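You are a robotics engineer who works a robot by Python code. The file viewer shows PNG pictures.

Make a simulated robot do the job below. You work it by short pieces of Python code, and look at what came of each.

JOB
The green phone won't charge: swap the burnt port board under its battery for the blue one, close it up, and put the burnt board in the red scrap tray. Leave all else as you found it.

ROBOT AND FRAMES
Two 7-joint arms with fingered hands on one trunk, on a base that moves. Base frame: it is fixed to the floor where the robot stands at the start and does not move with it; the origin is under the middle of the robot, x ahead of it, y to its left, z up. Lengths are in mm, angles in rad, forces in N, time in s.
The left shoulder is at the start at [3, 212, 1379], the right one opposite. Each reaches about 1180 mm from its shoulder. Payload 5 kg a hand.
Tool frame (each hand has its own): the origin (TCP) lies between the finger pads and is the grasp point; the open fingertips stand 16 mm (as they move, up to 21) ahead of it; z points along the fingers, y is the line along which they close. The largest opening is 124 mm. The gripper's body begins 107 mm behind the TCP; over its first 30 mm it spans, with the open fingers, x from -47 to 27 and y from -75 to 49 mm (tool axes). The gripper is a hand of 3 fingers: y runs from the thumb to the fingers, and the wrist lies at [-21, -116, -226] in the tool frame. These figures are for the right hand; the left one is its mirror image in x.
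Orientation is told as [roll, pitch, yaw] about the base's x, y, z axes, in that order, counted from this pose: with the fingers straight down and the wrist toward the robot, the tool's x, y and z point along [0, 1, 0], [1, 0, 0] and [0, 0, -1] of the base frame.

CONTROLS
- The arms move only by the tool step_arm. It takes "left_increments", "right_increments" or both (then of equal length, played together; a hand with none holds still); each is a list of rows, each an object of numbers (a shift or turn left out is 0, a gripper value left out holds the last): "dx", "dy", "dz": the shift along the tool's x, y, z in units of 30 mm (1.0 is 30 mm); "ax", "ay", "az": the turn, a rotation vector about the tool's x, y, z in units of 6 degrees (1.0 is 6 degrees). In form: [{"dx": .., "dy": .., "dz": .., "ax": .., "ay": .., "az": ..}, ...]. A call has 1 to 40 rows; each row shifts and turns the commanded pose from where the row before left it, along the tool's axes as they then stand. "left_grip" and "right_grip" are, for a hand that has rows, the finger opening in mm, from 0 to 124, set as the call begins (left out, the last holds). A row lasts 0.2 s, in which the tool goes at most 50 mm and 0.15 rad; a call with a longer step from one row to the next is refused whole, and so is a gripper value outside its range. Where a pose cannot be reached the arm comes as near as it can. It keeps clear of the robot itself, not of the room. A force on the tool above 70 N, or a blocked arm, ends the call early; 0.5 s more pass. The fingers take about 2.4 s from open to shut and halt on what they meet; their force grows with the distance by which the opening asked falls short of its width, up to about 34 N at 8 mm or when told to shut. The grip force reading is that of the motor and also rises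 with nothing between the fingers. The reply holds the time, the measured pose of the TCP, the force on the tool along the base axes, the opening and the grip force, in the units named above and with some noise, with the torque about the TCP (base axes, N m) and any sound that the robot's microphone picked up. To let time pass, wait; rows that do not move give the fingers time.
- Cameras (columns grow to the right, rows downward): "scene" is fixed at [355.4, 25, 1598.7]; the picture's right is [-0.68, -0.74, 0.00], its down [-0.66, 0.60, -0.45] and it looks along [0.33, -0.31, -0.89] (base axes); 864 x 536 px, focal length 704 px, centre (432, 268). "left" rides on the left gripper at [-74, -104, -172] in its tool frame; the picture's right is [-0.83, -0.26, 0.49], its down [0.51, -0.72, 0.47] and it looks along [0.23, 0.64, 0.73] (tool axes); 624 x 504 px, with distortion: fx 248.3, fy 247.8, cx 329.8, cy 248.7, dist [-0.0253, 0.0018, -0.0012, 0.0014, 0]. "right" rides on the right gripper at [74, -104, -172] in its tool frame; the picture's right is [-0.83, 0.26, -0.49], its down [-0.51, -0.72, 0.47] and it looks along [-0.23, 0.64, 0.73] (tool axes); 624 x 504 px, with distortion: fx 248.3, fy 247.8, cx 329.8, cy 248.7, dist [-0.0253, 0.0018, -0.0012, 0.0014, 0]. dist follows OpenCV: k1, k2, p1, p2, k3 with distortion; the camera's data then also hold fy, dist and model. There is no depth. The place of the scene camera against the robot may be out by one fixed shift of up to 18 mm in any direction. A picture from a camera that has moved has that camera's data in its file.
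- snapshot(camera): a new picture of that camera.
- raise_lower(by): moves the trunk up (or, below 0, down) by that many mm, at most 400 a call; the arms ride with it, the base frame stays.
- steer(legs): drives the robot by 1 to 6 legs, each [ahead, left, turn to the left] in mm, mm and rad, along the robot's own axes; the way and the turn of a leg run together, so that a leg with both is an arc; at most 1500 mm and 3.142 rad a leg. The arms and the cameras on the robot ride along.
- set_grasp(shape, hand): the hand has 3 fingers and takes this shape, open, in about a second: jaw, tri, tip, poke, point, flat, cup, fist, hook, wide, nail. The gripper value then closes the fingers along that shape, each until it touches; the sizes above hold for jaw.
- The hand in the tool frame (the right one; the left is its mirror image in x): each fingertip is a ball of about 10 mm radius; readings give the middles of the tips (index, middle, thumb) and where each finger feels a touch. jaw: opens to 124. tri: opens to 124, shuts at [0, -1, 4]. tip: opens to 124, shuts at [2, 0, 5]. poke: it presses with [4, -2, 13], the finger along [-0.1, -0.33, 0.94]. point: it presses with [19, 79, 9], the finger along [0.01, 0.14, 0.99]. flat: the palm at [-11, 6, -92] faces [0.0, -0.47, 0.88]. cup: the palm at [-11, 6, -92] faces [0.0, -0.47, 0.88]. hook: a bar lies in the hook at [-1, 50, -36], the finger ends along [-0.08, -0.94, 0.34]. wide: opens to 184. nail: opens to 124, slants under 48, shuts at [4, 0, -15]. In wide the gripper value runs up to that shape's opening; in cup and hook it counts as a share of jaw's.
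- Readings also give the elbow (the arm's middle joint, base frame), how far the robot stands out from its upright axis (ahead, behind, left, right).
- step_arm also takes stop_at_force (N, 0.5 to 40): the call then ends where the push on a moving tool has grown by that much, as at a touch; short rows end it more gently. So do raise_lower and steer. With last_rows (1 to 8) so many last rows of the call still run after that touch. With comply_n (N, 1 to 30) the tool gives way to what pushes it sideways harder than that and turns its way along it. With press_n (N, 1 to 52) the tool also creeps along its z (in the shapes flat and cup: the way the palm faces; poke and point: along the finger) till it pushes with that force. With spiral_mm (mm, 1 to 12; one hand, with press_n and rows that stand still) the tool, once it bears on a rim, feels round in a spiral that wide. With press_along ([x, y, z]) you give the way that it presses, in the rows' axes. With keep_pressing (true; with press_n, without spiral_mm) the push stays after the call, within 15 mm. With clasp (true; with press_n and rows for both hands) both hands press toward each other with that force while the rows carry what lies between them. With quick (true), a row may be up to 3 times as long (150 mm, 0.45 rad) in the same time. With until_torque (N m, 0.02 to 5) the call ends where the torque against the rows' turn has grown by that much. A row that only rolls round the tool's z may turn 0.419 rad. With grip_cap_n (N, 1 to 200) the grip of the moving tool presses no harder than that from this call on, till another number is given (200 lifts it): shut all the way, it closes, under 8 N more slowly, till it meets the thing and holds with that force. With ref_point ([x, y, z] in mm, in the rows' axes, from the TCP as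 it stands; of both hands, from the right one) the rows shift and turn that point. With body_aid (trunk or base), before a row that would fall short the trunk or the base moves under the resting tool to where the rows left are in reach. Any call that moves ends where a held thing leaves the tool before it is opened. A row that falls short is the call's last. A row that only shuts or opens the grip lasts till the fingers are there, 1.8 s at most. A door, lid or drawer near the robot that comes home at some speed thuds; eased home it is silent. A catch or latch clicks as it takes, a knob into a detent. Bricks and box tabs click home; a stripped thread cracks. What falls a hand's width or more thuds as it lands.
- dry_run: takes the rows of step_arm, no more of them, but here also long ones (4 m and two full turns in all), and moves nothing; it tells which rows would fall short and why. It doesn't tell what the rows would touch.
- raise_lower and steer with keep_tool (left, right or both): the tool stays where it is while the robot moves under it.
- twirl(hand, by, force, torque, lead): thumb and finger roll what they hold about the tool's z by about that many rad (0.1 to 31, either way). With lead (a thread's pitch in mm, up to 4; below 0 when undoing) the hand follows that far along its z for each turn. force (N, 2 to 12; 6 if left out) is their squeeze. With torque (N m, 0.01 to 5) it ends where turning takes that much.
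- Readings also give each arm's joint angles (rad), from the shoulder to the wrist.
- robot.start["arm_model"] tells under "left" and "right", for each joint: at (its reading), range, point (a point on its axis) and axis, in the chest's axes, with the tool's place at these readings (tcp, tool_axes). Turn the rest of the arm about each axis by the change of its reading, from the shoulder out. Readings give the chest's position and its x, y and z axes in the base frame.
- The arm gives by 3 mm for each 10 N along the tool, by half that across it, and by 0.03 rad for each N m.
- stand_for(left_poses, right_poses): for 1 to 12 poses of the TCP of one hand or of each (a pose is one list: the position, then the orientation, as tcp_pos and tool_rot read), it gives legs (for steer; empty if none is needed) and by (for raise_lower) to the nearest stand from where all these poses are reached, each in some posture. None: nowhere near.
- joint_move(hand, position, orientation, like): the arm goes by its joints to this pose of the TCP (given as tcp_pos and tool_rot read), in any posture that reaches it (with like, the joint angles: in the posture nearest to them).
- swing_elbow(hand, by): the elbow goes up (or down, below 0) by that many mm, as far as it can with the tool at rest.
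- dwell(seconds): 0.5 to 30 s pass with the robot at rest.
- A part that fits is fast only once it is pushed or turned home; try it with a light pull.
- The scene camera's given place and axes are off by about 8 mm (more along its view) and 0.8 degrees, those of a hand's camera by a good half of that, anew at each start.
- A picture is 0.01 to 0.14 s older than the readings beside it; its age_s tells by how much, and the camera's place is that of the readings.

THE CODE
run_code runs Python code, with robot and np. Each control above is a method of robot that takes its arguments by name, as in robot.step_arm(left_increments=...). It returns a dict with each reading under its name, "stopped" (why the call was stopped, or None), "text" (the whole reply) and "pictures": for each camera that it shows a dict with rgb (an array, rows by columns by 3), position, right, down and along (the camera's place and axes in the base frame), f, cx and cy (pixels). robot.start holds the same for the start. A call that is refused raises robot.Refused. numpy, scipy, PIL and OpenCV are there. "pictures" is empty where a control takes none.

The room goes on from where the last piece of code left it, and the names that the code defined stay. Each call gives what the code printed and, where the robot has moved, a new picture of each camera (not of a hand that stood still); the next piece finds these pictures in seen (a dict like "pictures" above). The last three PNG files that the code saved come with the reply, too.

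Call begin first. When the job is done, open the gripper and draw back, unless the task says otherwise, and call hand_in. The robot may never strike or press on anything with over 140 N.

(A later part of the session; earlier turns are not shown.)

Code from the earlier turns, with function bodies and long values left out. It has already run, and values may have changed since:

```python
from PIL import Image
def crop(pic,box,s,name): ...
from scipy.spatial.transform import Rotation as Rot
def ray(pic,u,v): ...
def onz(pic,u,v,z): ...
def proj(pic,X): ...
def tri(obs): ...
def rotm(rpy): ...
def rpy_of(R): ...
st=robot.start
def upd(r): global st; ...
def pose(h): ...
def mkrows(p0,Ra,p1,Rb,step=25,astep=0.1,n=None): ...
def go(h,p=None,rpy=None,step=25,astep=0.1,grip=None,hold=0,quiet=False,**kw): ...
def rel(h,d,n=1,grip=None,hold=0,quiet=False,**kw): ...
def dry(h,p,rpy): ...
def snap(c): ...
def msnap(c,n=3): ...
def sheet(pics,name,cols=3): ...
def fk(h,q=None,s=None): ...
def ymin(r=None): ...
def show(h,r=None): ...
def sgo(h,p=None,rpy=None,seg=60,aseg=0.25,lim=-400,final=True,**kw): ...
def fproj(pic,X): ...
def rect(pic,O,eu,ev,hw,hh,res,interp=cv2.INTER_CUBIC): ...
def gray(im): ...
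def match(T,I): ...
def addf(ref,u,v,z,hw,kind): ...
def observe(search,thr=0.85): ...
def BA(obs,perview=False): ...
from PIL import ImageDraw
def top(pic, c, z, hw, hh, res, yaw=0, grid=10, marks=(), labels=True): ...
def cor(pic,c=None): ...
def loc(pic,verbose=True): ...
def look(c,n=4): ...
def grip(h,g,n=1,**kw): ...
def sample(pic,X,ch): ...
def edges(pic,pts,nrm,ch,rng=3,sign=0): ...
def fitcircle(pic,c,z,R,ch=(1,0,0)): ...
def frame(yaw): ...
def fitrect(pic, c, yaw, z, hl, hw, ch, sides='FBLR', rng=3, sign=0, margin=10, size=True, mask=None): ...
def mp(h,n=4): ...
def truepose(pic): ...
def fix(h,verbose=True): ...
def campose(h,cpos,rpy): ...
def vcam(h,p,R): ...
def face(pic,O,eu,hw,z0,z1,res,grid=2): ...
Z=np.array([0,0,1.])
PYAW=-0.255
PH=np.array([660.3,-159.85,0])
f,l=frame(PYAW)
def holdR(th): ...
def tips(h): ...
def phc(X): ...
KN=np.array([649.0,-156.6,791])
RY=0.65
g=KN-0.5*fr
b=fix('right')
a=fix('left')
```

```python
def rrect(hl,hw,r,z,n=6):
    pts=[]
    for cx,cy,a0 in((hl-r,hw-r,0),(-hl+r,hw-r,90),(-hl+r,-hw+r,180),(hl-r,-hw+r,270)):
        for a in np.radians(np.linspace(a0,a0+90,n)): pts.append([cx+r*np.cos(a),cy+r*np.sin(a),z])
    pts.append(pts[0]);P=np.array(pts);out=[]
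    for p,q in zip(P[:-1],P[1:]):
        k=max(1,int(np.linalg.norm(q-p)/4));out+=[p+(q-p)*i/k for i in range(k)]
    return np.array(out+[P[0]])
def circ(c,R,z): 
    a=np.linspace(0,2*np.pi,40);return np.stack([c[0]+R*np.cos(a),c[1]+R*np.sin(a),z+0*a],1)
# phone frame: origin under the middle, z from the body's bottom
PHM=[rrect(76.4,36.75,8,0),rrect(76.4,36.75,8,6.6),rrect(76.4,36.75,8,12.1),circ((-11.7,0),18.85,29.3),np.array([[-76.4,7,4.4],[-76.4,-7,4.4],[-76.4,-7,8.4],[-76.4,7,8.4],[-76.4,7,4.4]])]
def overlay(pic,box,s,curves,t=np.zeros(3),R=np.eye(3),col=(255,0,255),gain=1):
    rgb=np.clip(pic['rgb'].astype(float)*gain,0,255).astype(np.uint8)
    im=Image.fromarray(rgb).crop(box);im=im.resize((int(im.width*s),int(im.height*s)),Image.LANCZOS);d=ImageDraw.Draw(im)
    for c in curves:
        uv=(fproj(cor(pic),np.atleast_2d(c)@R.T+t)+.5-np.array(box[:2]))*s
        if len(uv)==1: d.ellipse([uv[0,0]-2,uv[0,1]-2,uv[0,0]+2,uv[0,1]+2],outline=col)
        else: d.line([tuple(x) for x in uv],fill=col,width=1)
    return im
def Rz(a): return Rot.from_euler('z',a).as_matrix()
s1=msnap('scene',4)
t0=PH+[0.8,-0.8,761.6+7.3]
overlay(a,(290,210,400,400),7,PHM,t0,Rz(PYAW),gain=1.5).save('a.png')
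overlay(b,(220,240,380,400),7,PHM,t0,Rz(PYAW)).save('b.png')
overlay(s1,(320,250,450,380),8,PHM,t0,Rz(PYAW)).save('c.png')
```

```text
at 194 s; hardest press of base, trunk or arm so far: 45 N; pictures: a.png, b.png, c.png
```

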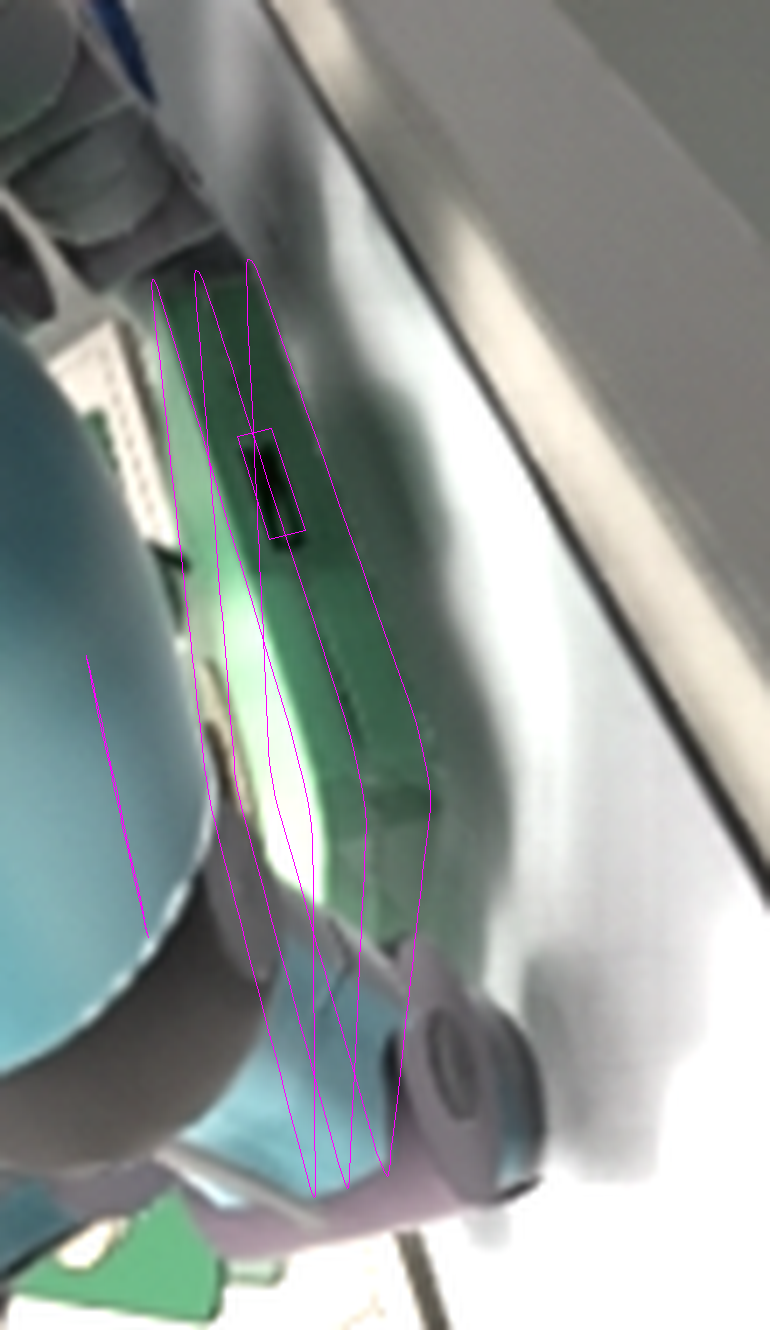

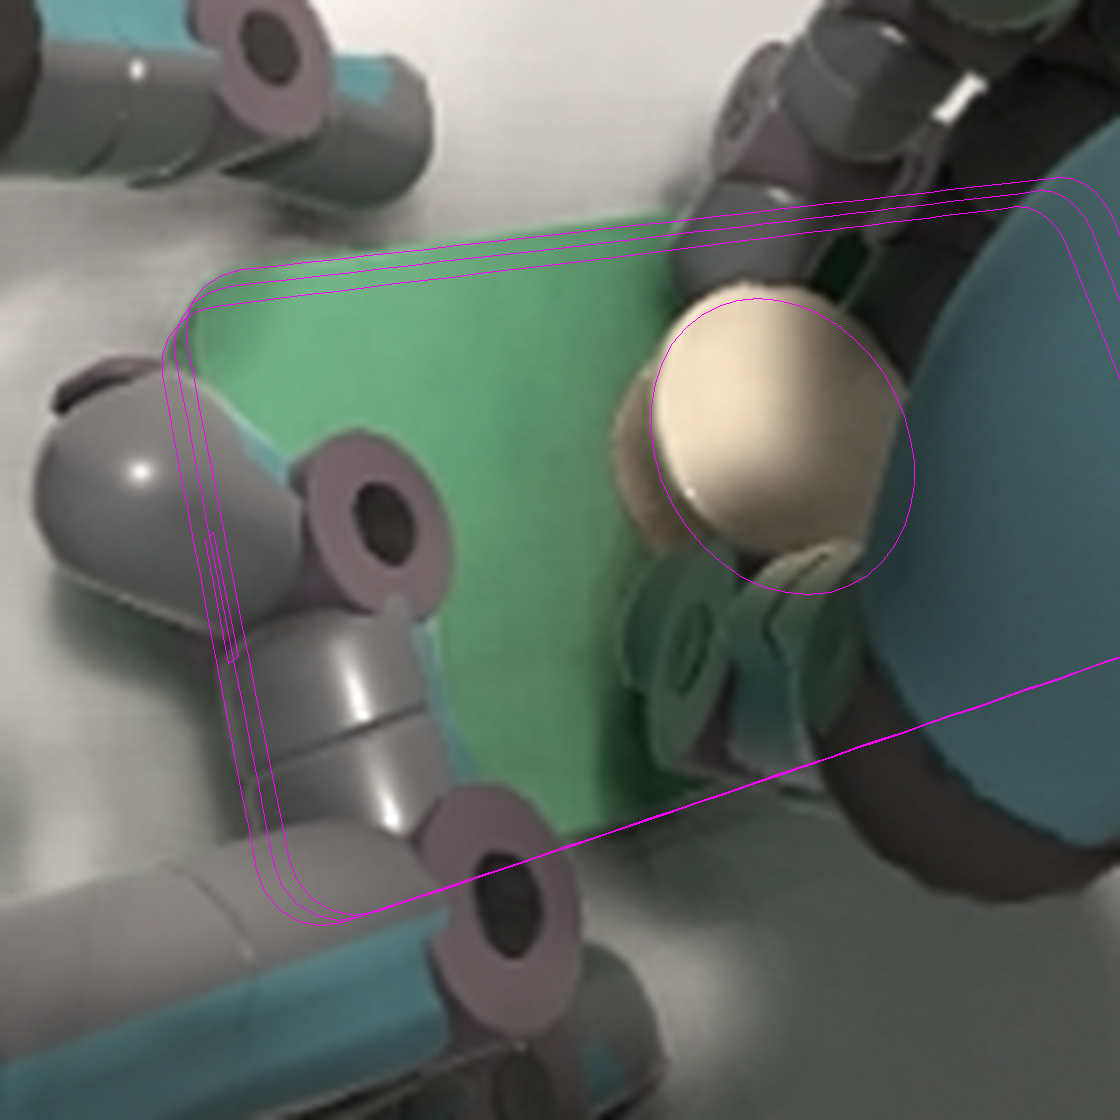

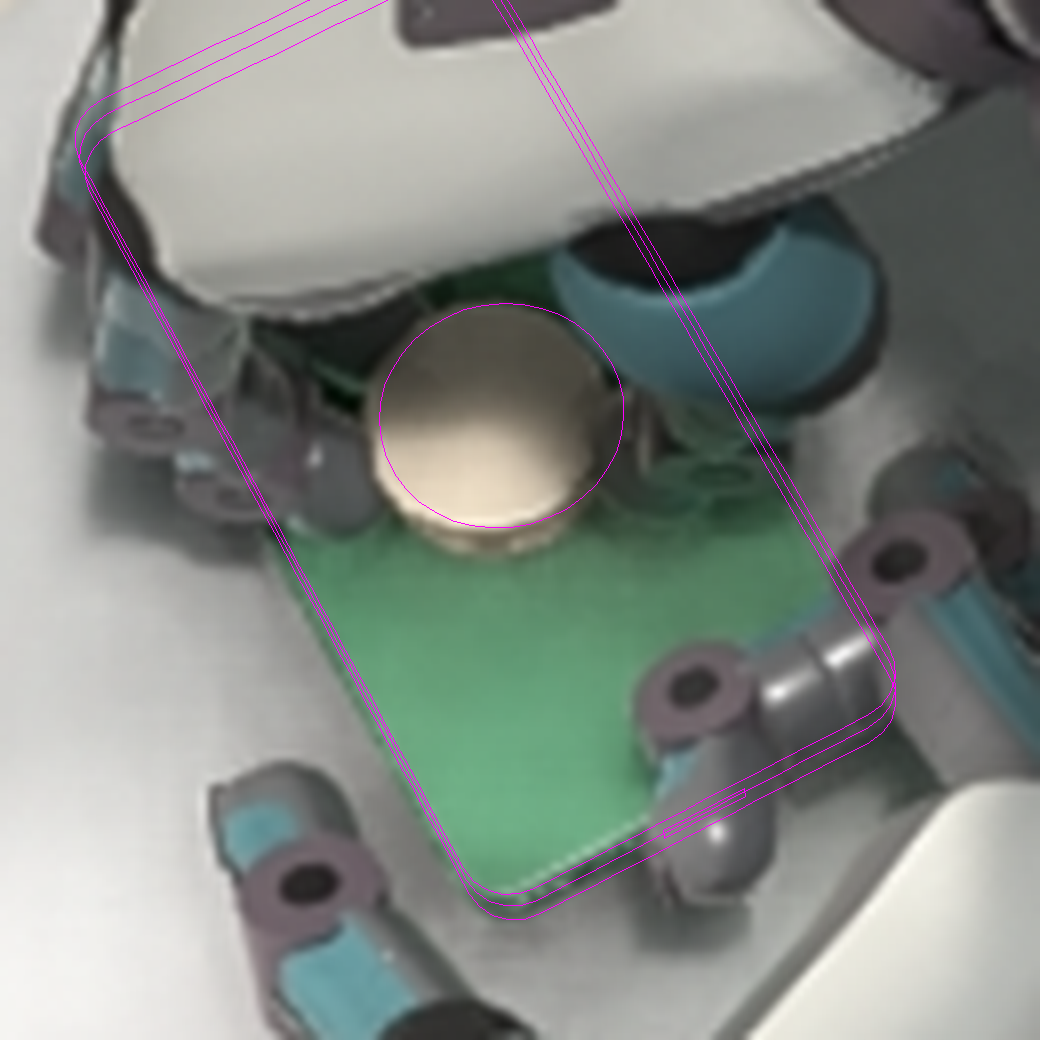

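```python
rel('right',[0,0,2.2],n=3,hold=1);b=fix('right')
grip('left',80,2);show('left')
r=grip('left',0,1,grip_cap_n=22);mp('left',2);show('left');show('right')
a=fix('left');b=fix('right');print(phc(tips('left')))
t0=PH+[1.2,0.8,761.6+8.8]
overlay(a,(290,210,400,400),7,PHM,t0,Rz(PYAW),gain=1.5).save('a.png')
overlay(b,(220,240,380,400),7,[],t0,Rz(PYAW)).save('b.png')
```

```text
right t 194.5 pos [648.2, -157.4, 799.5] rot [-0.011, 0.007, 0.651] F [-0.8, 0.1, -2.3] T [0.02, 0.03, 0.01] gap 32.2 gf 24.8 ymin -330 stop None
   | right_touch: [[9.8, 21.0, 5.0], [-10.1, 17.3, 0.3], [-0.3, -18.0, 2.7]]
fix right [ 648.69 -157.23  799.6 ] [-0.0079, 0.0054, 0.6517] read [648.2, -157.4, 799.5] [-0.011, 0.007, 0.651]
left t 195.7 pos [611.9, -148.4, 775.5] rot [1.046, 0.0, -1.834] F [0.1, -0.6, 0.3] T [0.02, 0.01, -0.02] gap 80.3 gf 0.0 ymin -331 stop None
   | right_touch: [[9.4, 20.1, 3.8], [-9.8, 18.7, 0.7], [-0.4, -17.3, 2.3]]
left t 198.0 pos [612.05, -148.25, 775.45] rot [1.046, 0.0, -1.834] F [0.05, 0.9, -0.5] T [-0.01, -0.04, -0.01] gap 66.4 gf 21.9 ymin -331 stop None
   | left_touch: [[-0.1, 36.2, 4.8], -, [-0.3, -37.7, 4.3]]
   | right_touch: [[10.3, 19.3, 4.2], [-10.1, 18.7, 1.4], [0.7, -17.3, 3.5]]
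right t 198.0 pos [648.1, -157.7, 799.6] rot [-0.008, 0.005, 0.653] F [-0.9, -0.2, -0.9] T [-0.01, 0.03, 0.04] gap 32.2 gf 24.9 ymin -331 stop None
   | left_touch: [[-0.1, 36.2, 4.8], -, [-0.3, -37.7, 4.3]]
   | right_touch: [[10.3, 19.3, 4.2], [-10.1, 18.7, 1.4], [0.7, -17.3, 3.5]]
fix left [ 611.21 -147.2   775.22] [1.0453, 0.0007, -1.8326] read [612.05, -148.25, 775.45] [1.046, 0.0, -1.834]
fix right [ 648.72 -157.55  799.66] [-0.0079, 0.0062, 0.6533] read [648.1, -157.7, 799.6] [-0.008, 0.005, 0.653]
[[ -46.63  -42.27  772.32]
 [-106.26    3.3   821.1 ]
 [ -46.4    44.23  773.17]]
at 198 s; hardest press of base, trunk or arm so far: 45 N; pictures: scene, left, a.png, b.png
```

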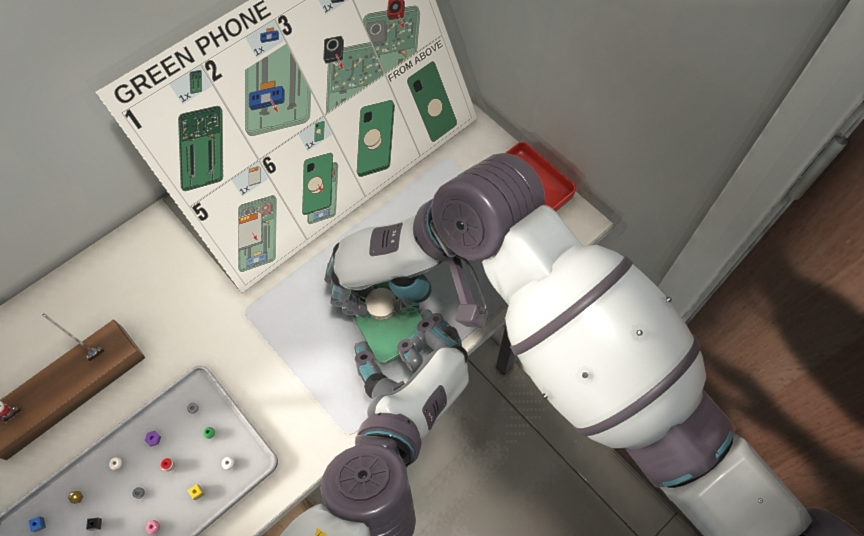

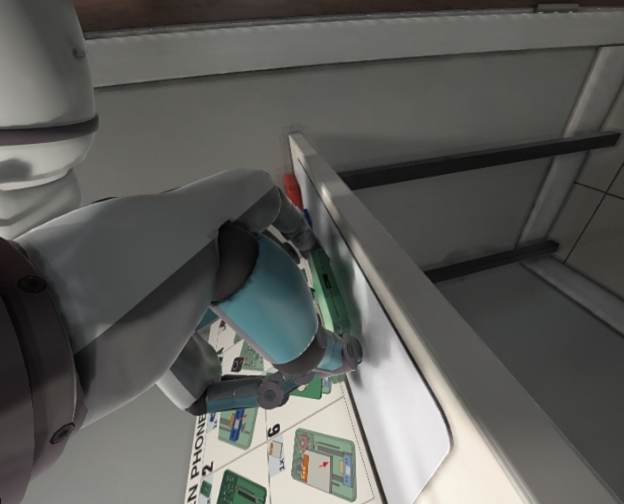

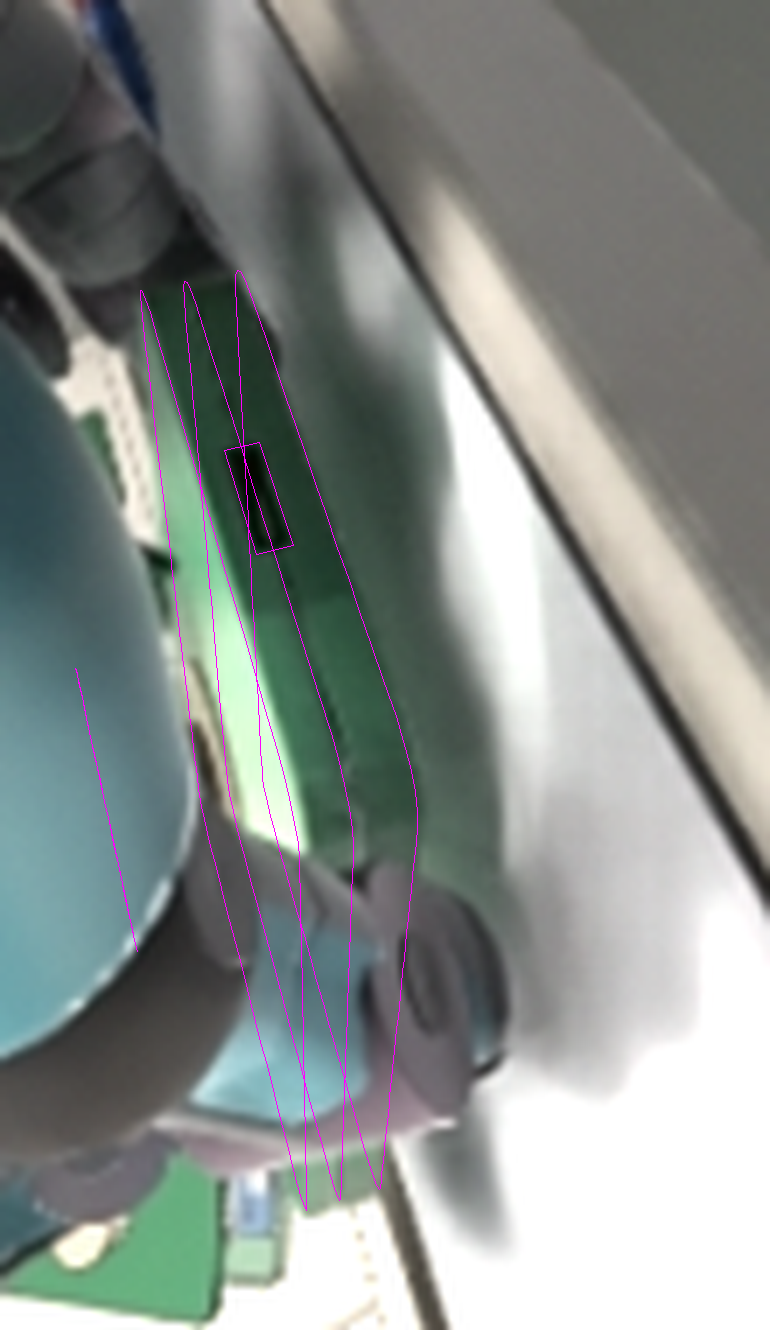

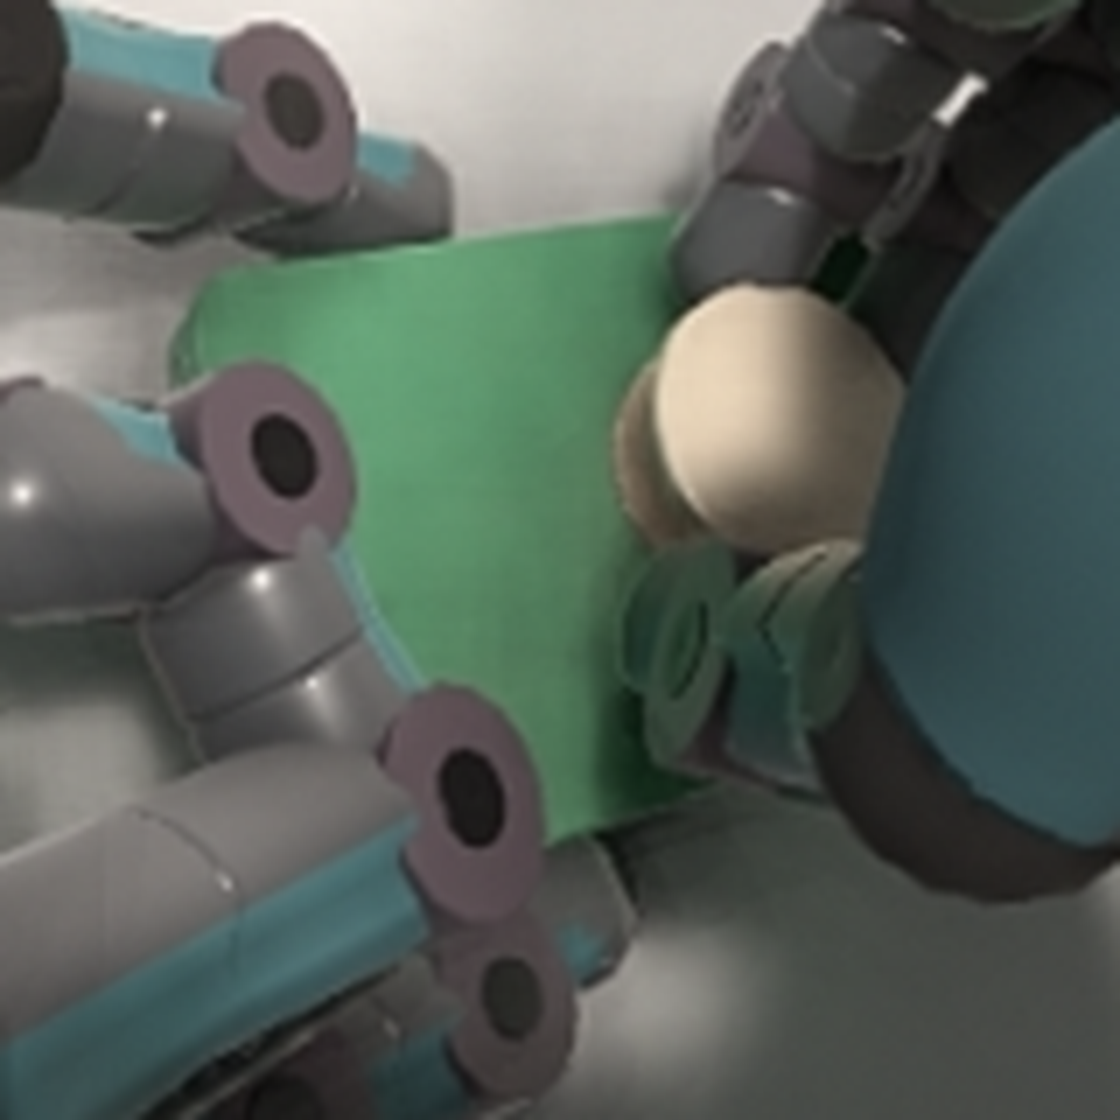

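```python
def brief(h,r=None):
    r=r or st
    extra=[x for x in r['text'].split('\n') if (x.split(':')[0] not in r or 'sound' in x) and not x.startswith(('hardest','stops so far')) and 'joints allow' not in x]
    o='left' if h=='right' else 'right'
    print(h,r[h+'_tcp_pos'],'F',r[h+'_ft_force'],'T',r[h+'_ft_torque'],'gap',r[h+'_finger_gap'],'| other F',r[o+'_ft_force'],'gap',r[o+'_finger_gap'],extra)
    return extra
for i in range(8):
    r=rel('right',[0,0,1.0],n=1,hold=3,quiet=True);e=brief('right')
    if e or r['right_ft_force'][2]<-14: break
a=fix('left');b=fix('right')
overlay(a,(290,210,400,400),7,PHM,t0,Rz(PYAW),gain=1.5).save('a.png')
overlay(b,(220,240,380,400),7,[],t0,Rz(PYAW)).save('b.png')
```

```text
right [647.6, -157.9, 800.2] F [-0.9, -2.4, -3.6] T [0.03, -0.04, 0.04] gap 32.2 | other F [1.0, 0.9, 0.9] gap 66.3 []
right [647.6, -158.6, 801.8] F [-1.1, -0.6, -3.9] T [0.04, -0.05, 0.06] gap 32.2 | other F [0.9, 0.3, 2.6] gap 66.3 []
right [648.1, -156.6, 801.8] F [-1.6, -0.7, -3.7] T [0.01, -0.07, 0.01] gap 32.0 | other F [0.1, 0.7, 2.9] gap 66.2 []
right [647.5, -157.5, 804.0] F [-0.8, 0.3, -4.8] T [0.02, -0.08, -0.02] gap 31.8 | other F [0.8, 1.0, 3.7] gap 66.2 []
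right [647.1, -156.0, 804.4] F [-2.4, 0.0, -5.9] T [0.0, -0.08, -0.03] gap 31.7 | other F [1.4, -0.2, 3.2] gap 65.9 []
right [647.1, -156.0, 804.5] F [-1.1, 0.4, -6.4] T [0.03, -0.11, 0.01] gap 31.7 | other F [2.2, -0.3, 4.3] gap 65.9 []
right [647.6, -157.7, 804.9] F [-2.2, -1.2, -6.5] T [0.0, -0.13, -0.01] gap 31.8 | other F [2.0, 0.5, 4.8] gap 65.5 []
right [647.3, -156.9, 805.8] F [-1.3, -0.2, -6.9] T [-0.02, -0.11, 0.01] gap 31.5 | other F [1.3, -0.6, 5.3] gap 65.5 []
fix left [ 611.85 -147.25  777.32] [1.0474, -0.0012, -1.8332] read [612.1, -147.0, 778.9] [1.049, -0.002, -1.835]
fix right [ 648.94 -157.41  805.99] [-0.0104, 0.0022, 0.6452] read [647.3, -156.9, 805.8] [-0.011, 0.003, 0.644]
at 205 s; hardest press of base, trunk or arm so far: 45 N; pictures: scene, right, a.png, b.png
```

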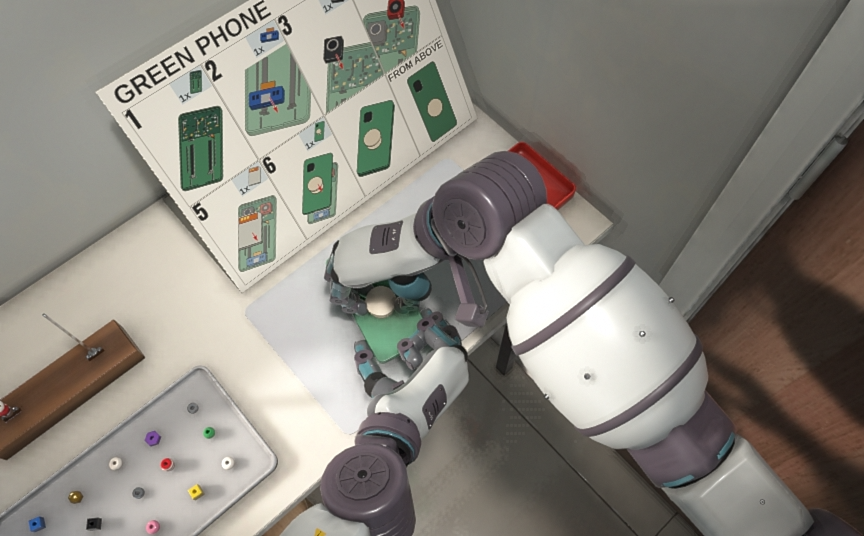

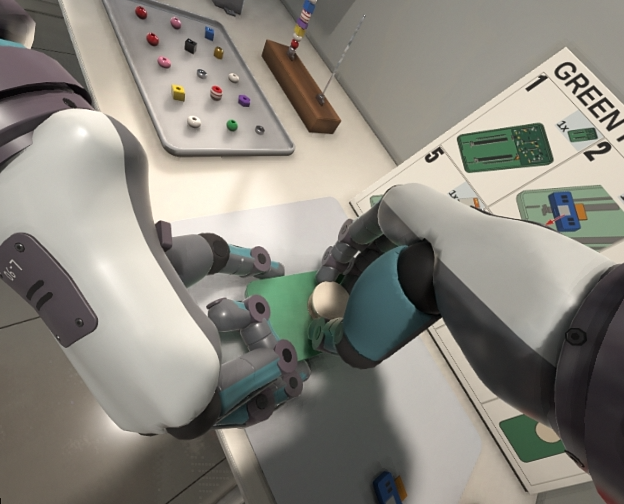

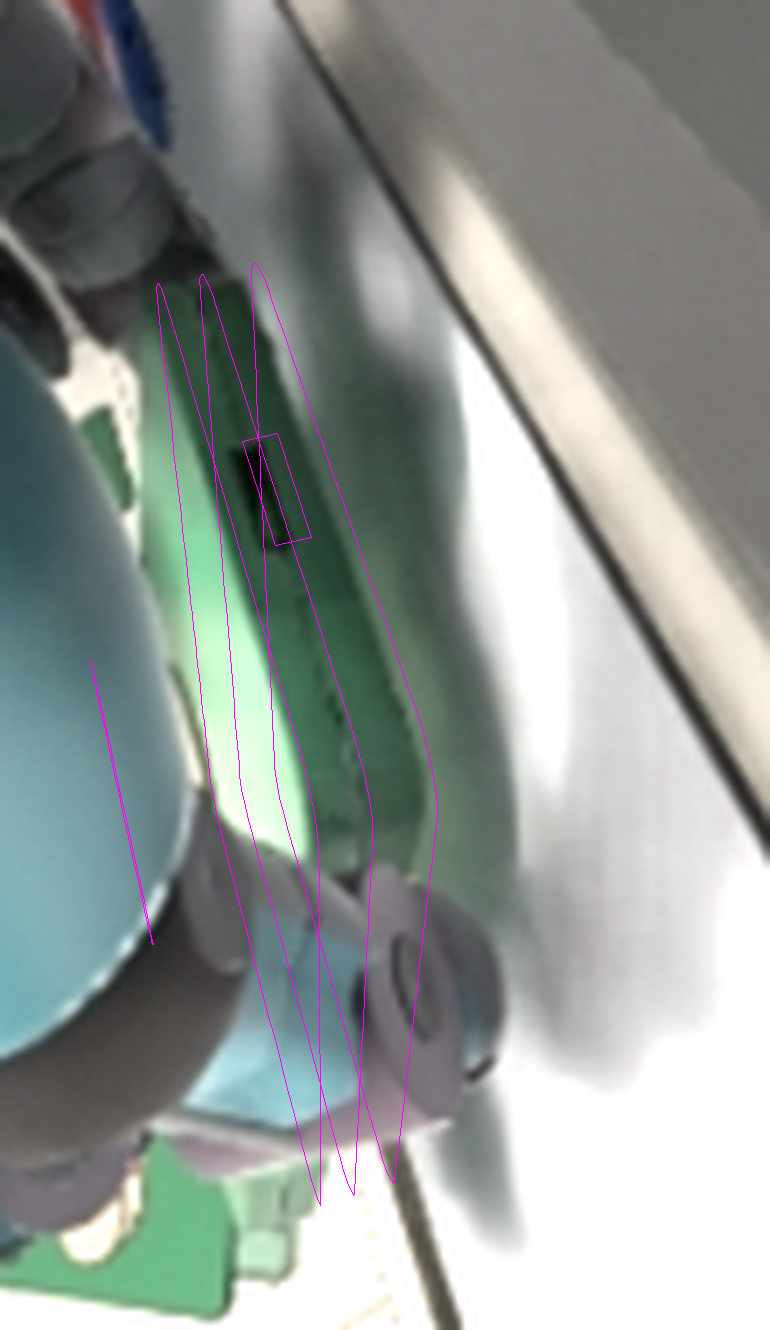

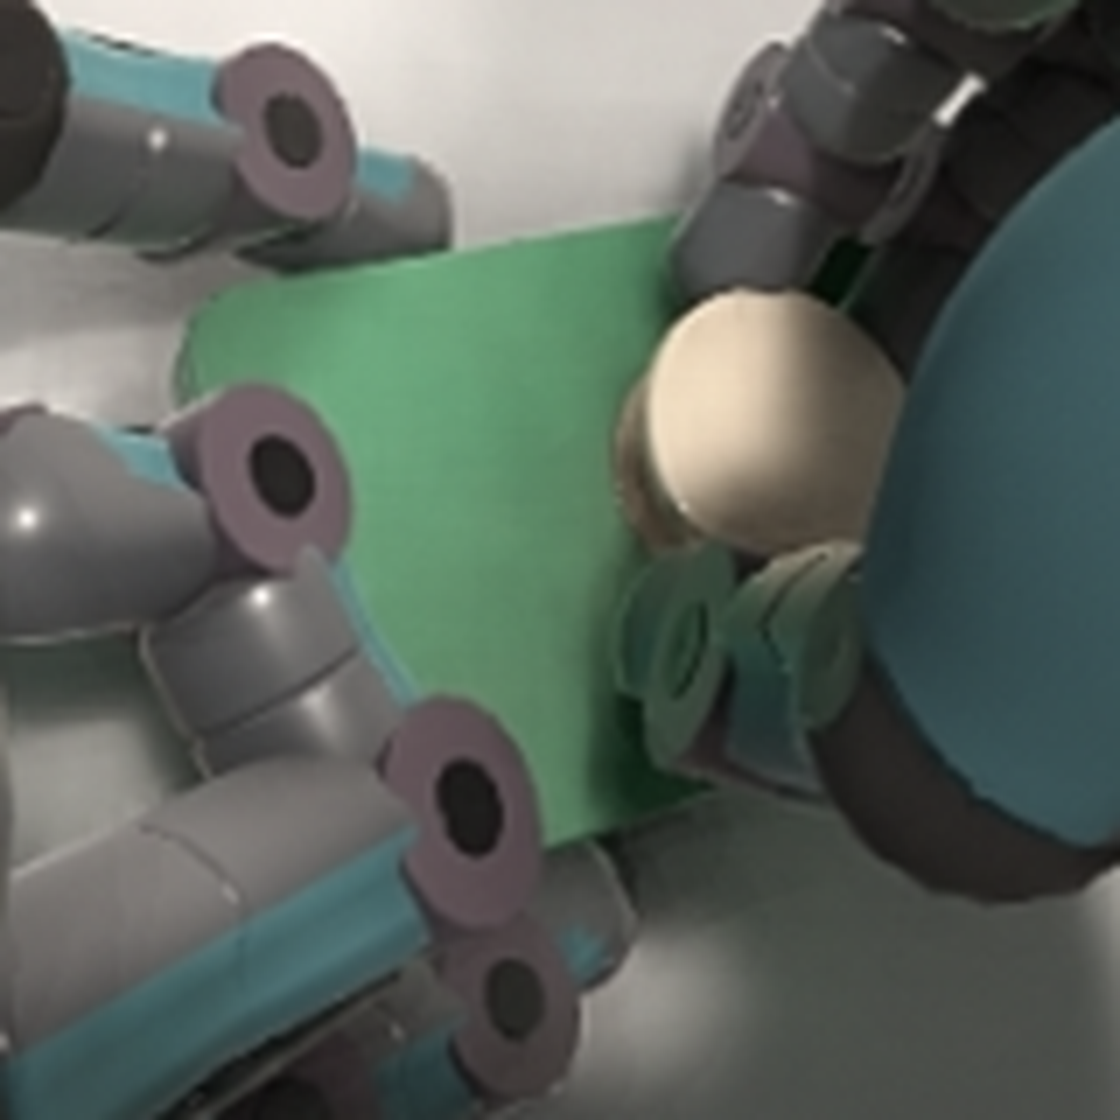

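```python
r=grip('right',0,2,grip_cap_n=36);show('right')
r=grip('left',0,2,grip_cap_n=28);show('left')
for i in range(5):
    r=rel('right',[0,0,1.0],n=1,hold=3,quiet=True);e=brief('right');print('    ',r['right_touch'],r['left_ft_torque'])
    if e or r['right_ft_force'][2]<-14: break
a=fix('left');b=fix('right')
overlay(a,(290,210,400,400),7,PHM,t0,Rz(PYAW),gain=1.5).save('a.png')
overlay(b,(220,240,380,400),7,[],t0,Rz(PYAW)).save('b.png')
```

```text
right t 205.7 pos [647.3, -156.7, 805.9] rot [-0.011, 0.003, 0.644] F [-1.0, 0.7, -7.5] T [0.0, -0.1, 0.01] gap 30.7 gf 33.9 ymin -330 stop None
   | left_touch: [[0.9, 36.0, 5.4], -, [1.0, -37.8, 3.5]]
   | right_touch: [[8.5, 19.0, 4.1], [-11.0, 17.4, 2.7], [0.2, -17.2, 2.4]]
left t 206.3 pos [611.9, -147.2, 778.8] rot [1.049, 0.0, -1.835] F [1.2, 0.5, 5.4] T [-0.01, 0.0, 0.03] gap 65.4 gf 28.6 ymin -330 stop None
   | left_touch: [[0.1, 35.9, 5.3], -, [1.0, -38.1, 4.1]]
   | right_touch: [[8.6, 18.5, 3.3], [-10.5, 16.9, 3.5], [-0.1, -17.7, 2.0]]
right [647.1, -157.9, 806.6] F [-2.0, -0.8, -7.3] T [-0.05, -0.1, 0.0] gap 29.2 | other F [0.9, 0.1, 6.0] gap 64.2 []
     [[8.1, 17.8, 2.9], [-11.1, 16.6, 4.2], [-0.9, -18.5, 1.5]] [0.01, -0.04, 0.0]
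right [647.7, -157.2, 808.6] F [-2.1, 0.2, -8.0] T [-0.03, -0.12, 0.02] gap 29.0 | other F [1.3, -0.4, 6.1] gap 64.3 []
     [[7.7, 18.2, 2.5], [-11.3, 17.3, 4.1], [-0.6, -18.0, 1.7]] [0.02, -0.09, 0.01]
right [648.4, -157.0, 807.8] F [-2.3, 0.2, -9.2] T [-0.02, -0.11, 0.01] gap 27.7 | other F [1.6, 0.7, 7.0] gap 64.3 []
     [[7.9, 19.6, 4.2], [-10.8, 17.1, 3.1], [0.8, -18.1, 3.2]] [-0.02, -0.03, 0.01]
right [648.2, -156.4, 809.0] F [-2.0, 0.9, -10.0] T [-0.03, -0.17, 0.01] gap 27.2 | other F [2.1, -0.2, 8.7] gap 64.2 []
     [[8.7, 18.1, 4.7], [-10.9, 16.9, 4.7], [0.1, -18.0, 3.7]] [-0.03, -0.06, -0.01]
right [648.1, -156.4, 808.9] F [-2.3, 1.1, -10.0] T [-0.02, -0.15, 0.03] gap 27.2 | other F [2.4, 0.4, 8.4] gap 64.2 []
     [[8.6, 18.3, 3.2], [-11.0, 17.0, 3.3], [0.4, -17.8, 3.2]] [-0.01, -0.05, -0.04]
fix left [ 611.09 -147.36  778.48] [1.0468, -0.008, -1.8323] read [611.7, -147.7, 778.5] [1.047, -0.01, -1.835]
fix right [ 649.16 -157.72  809.47] [-0.0124, 0.002, 0.647] read [648.1, -156.4, 808.9] [-0.012, 0.004, 0.644]
at 211 s; hardest press of base, trunk or arm so far: 45 N; pictures: scene, right, a.png, b.png
```

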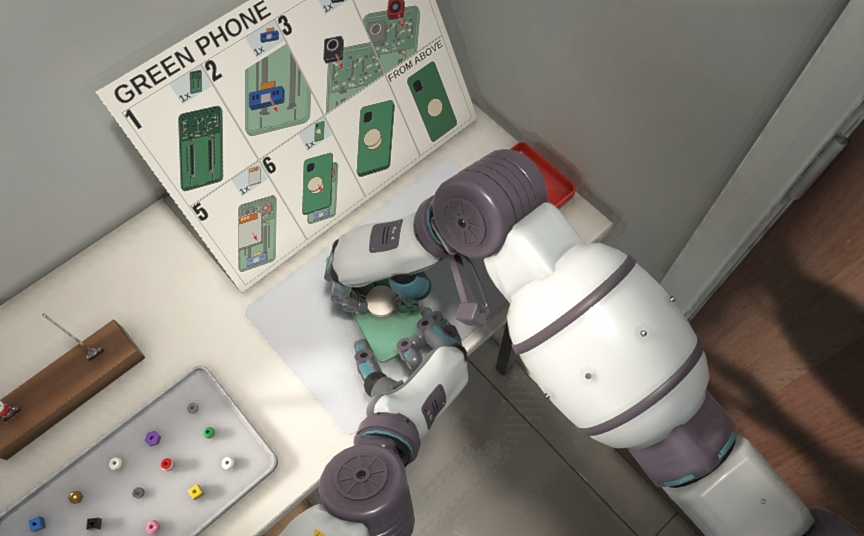

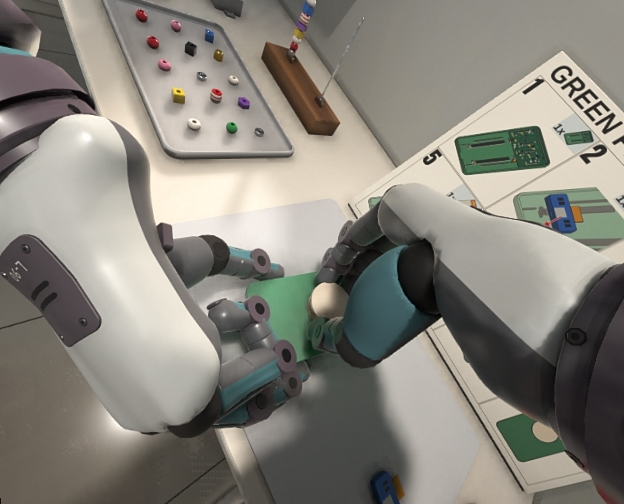

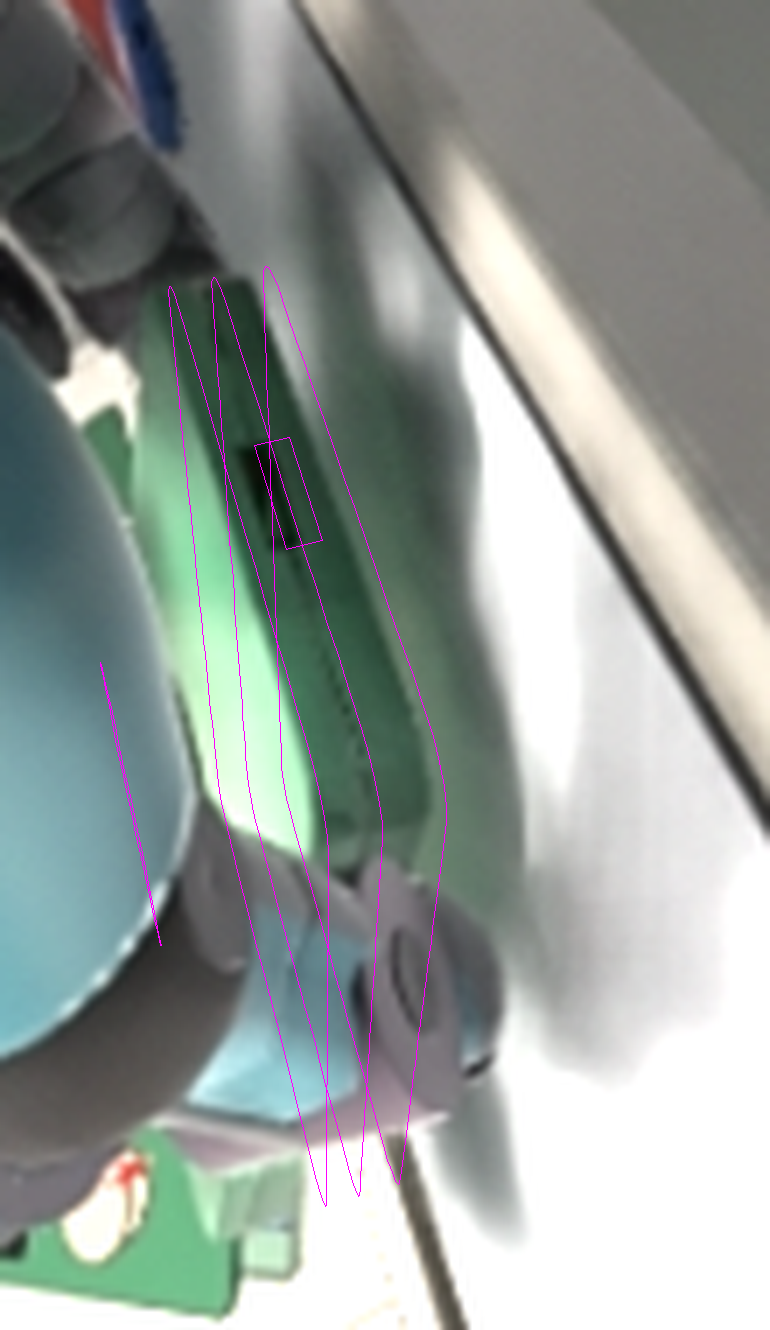

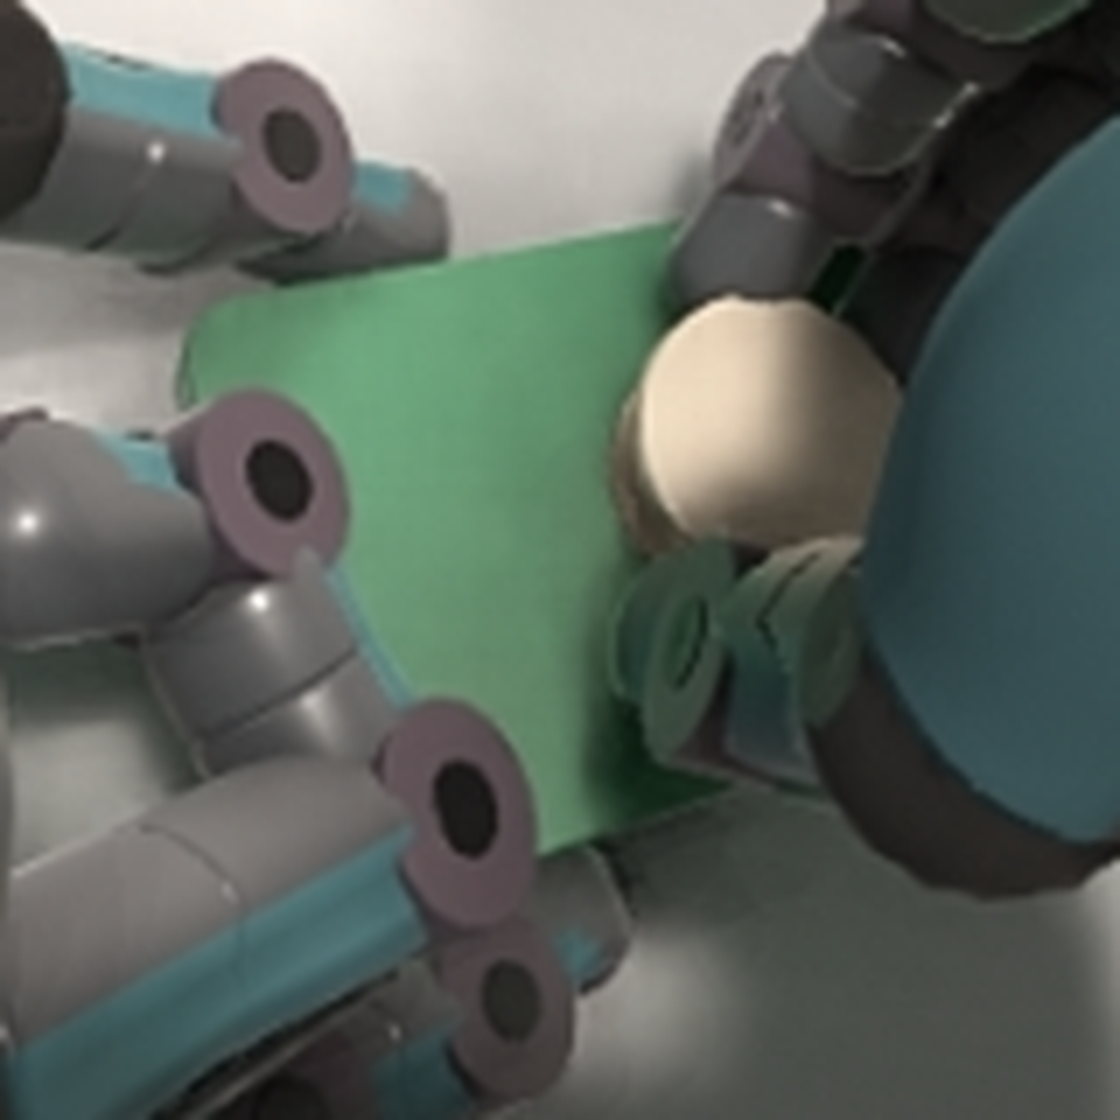

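```python
for i in range(8):
    r=rel('right',[0,0,1.0],n=1,hold=3,quiet=True);e=brief('right');print('    ',r.get('right_touch'),r.get('left_touch'),r['left_ft_torque'])
    if e or r['right_ft_force'][2]<-16 or r['right_ft_force'][2]>-5: break
a=fix('left');b=fix('right')
overlay(a,(290,210,400,400),7,[],t0,Rz(PYAW),gain=1.5).save('a.png')
overlay(b,(220,240,380,400),7,[],t0,Rz(PYAW)).save('b.png')
```

```text
right [648.3, -156.8, 809.5] F [-2.7, -0.1, -10.9] T [0.03, -0.14, 0.05] gap 27.2 | other F [2.7, -1.0, 8.8] gap 64.2 []
     [[9.5, 17.5, 3.5], [-11.0, 17.5, 3.5], [0.1, -18.3, 3.4]] [[1.0, 35.8, 5.2], None, [1.1, -37.8, 3.7]] [-0.04, -0.04, -0.06]
right [647.8, -157.9, 811.4] F [-3.5, 1.0, -11.7] T [-0.01, -0.15, 0.08] gap 26.7 | other F [3.2, -0.5, 9.6] gap 64.2 []
     [[9.7, 17.1, 2.8], [-12.8, 17.0, 5.1], [0.4, -18.2, 3.0]] [[1.3, 35.5, 4.9], None, [0.3, -39.0, 4.6]] [-0.08, -0.04, -0.05]
right [647.8, -157.4, 814.9] F [1.1, 0.1, -2.4] T [0.06, -0.13, 0.04] gap 26.6 | other F [-0.1, -0.5, 2.2] gap 64.6 []
     [[8.4, 18.9, 4.3], [-11.9, 18.1, 4.1], [0.1, -17.4, 0.8]] [[0.1, 37.0, 4.3], [6.6, 29.7, -31.1], [-2.3, -38.7, 4.7]] [0.06, 0.0, -0.04]
fix left [ 610.62 -146.71  775.33] [1.0436, -0.0044, -1.8332] read [610.4, -147.2, 775.4] [1.045, -0.006, -1.835]
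fix right [ 649.   -157.55  815.86] [-0.0105, 0.0007, 0.6451] read [647.8, -157.4, 814.9] [-0.01, 0.002, 0.644]
at 214 s; hardest press of base, trunk or arm so far: 45 N; pictures: scene, right, a.png, b.png
```

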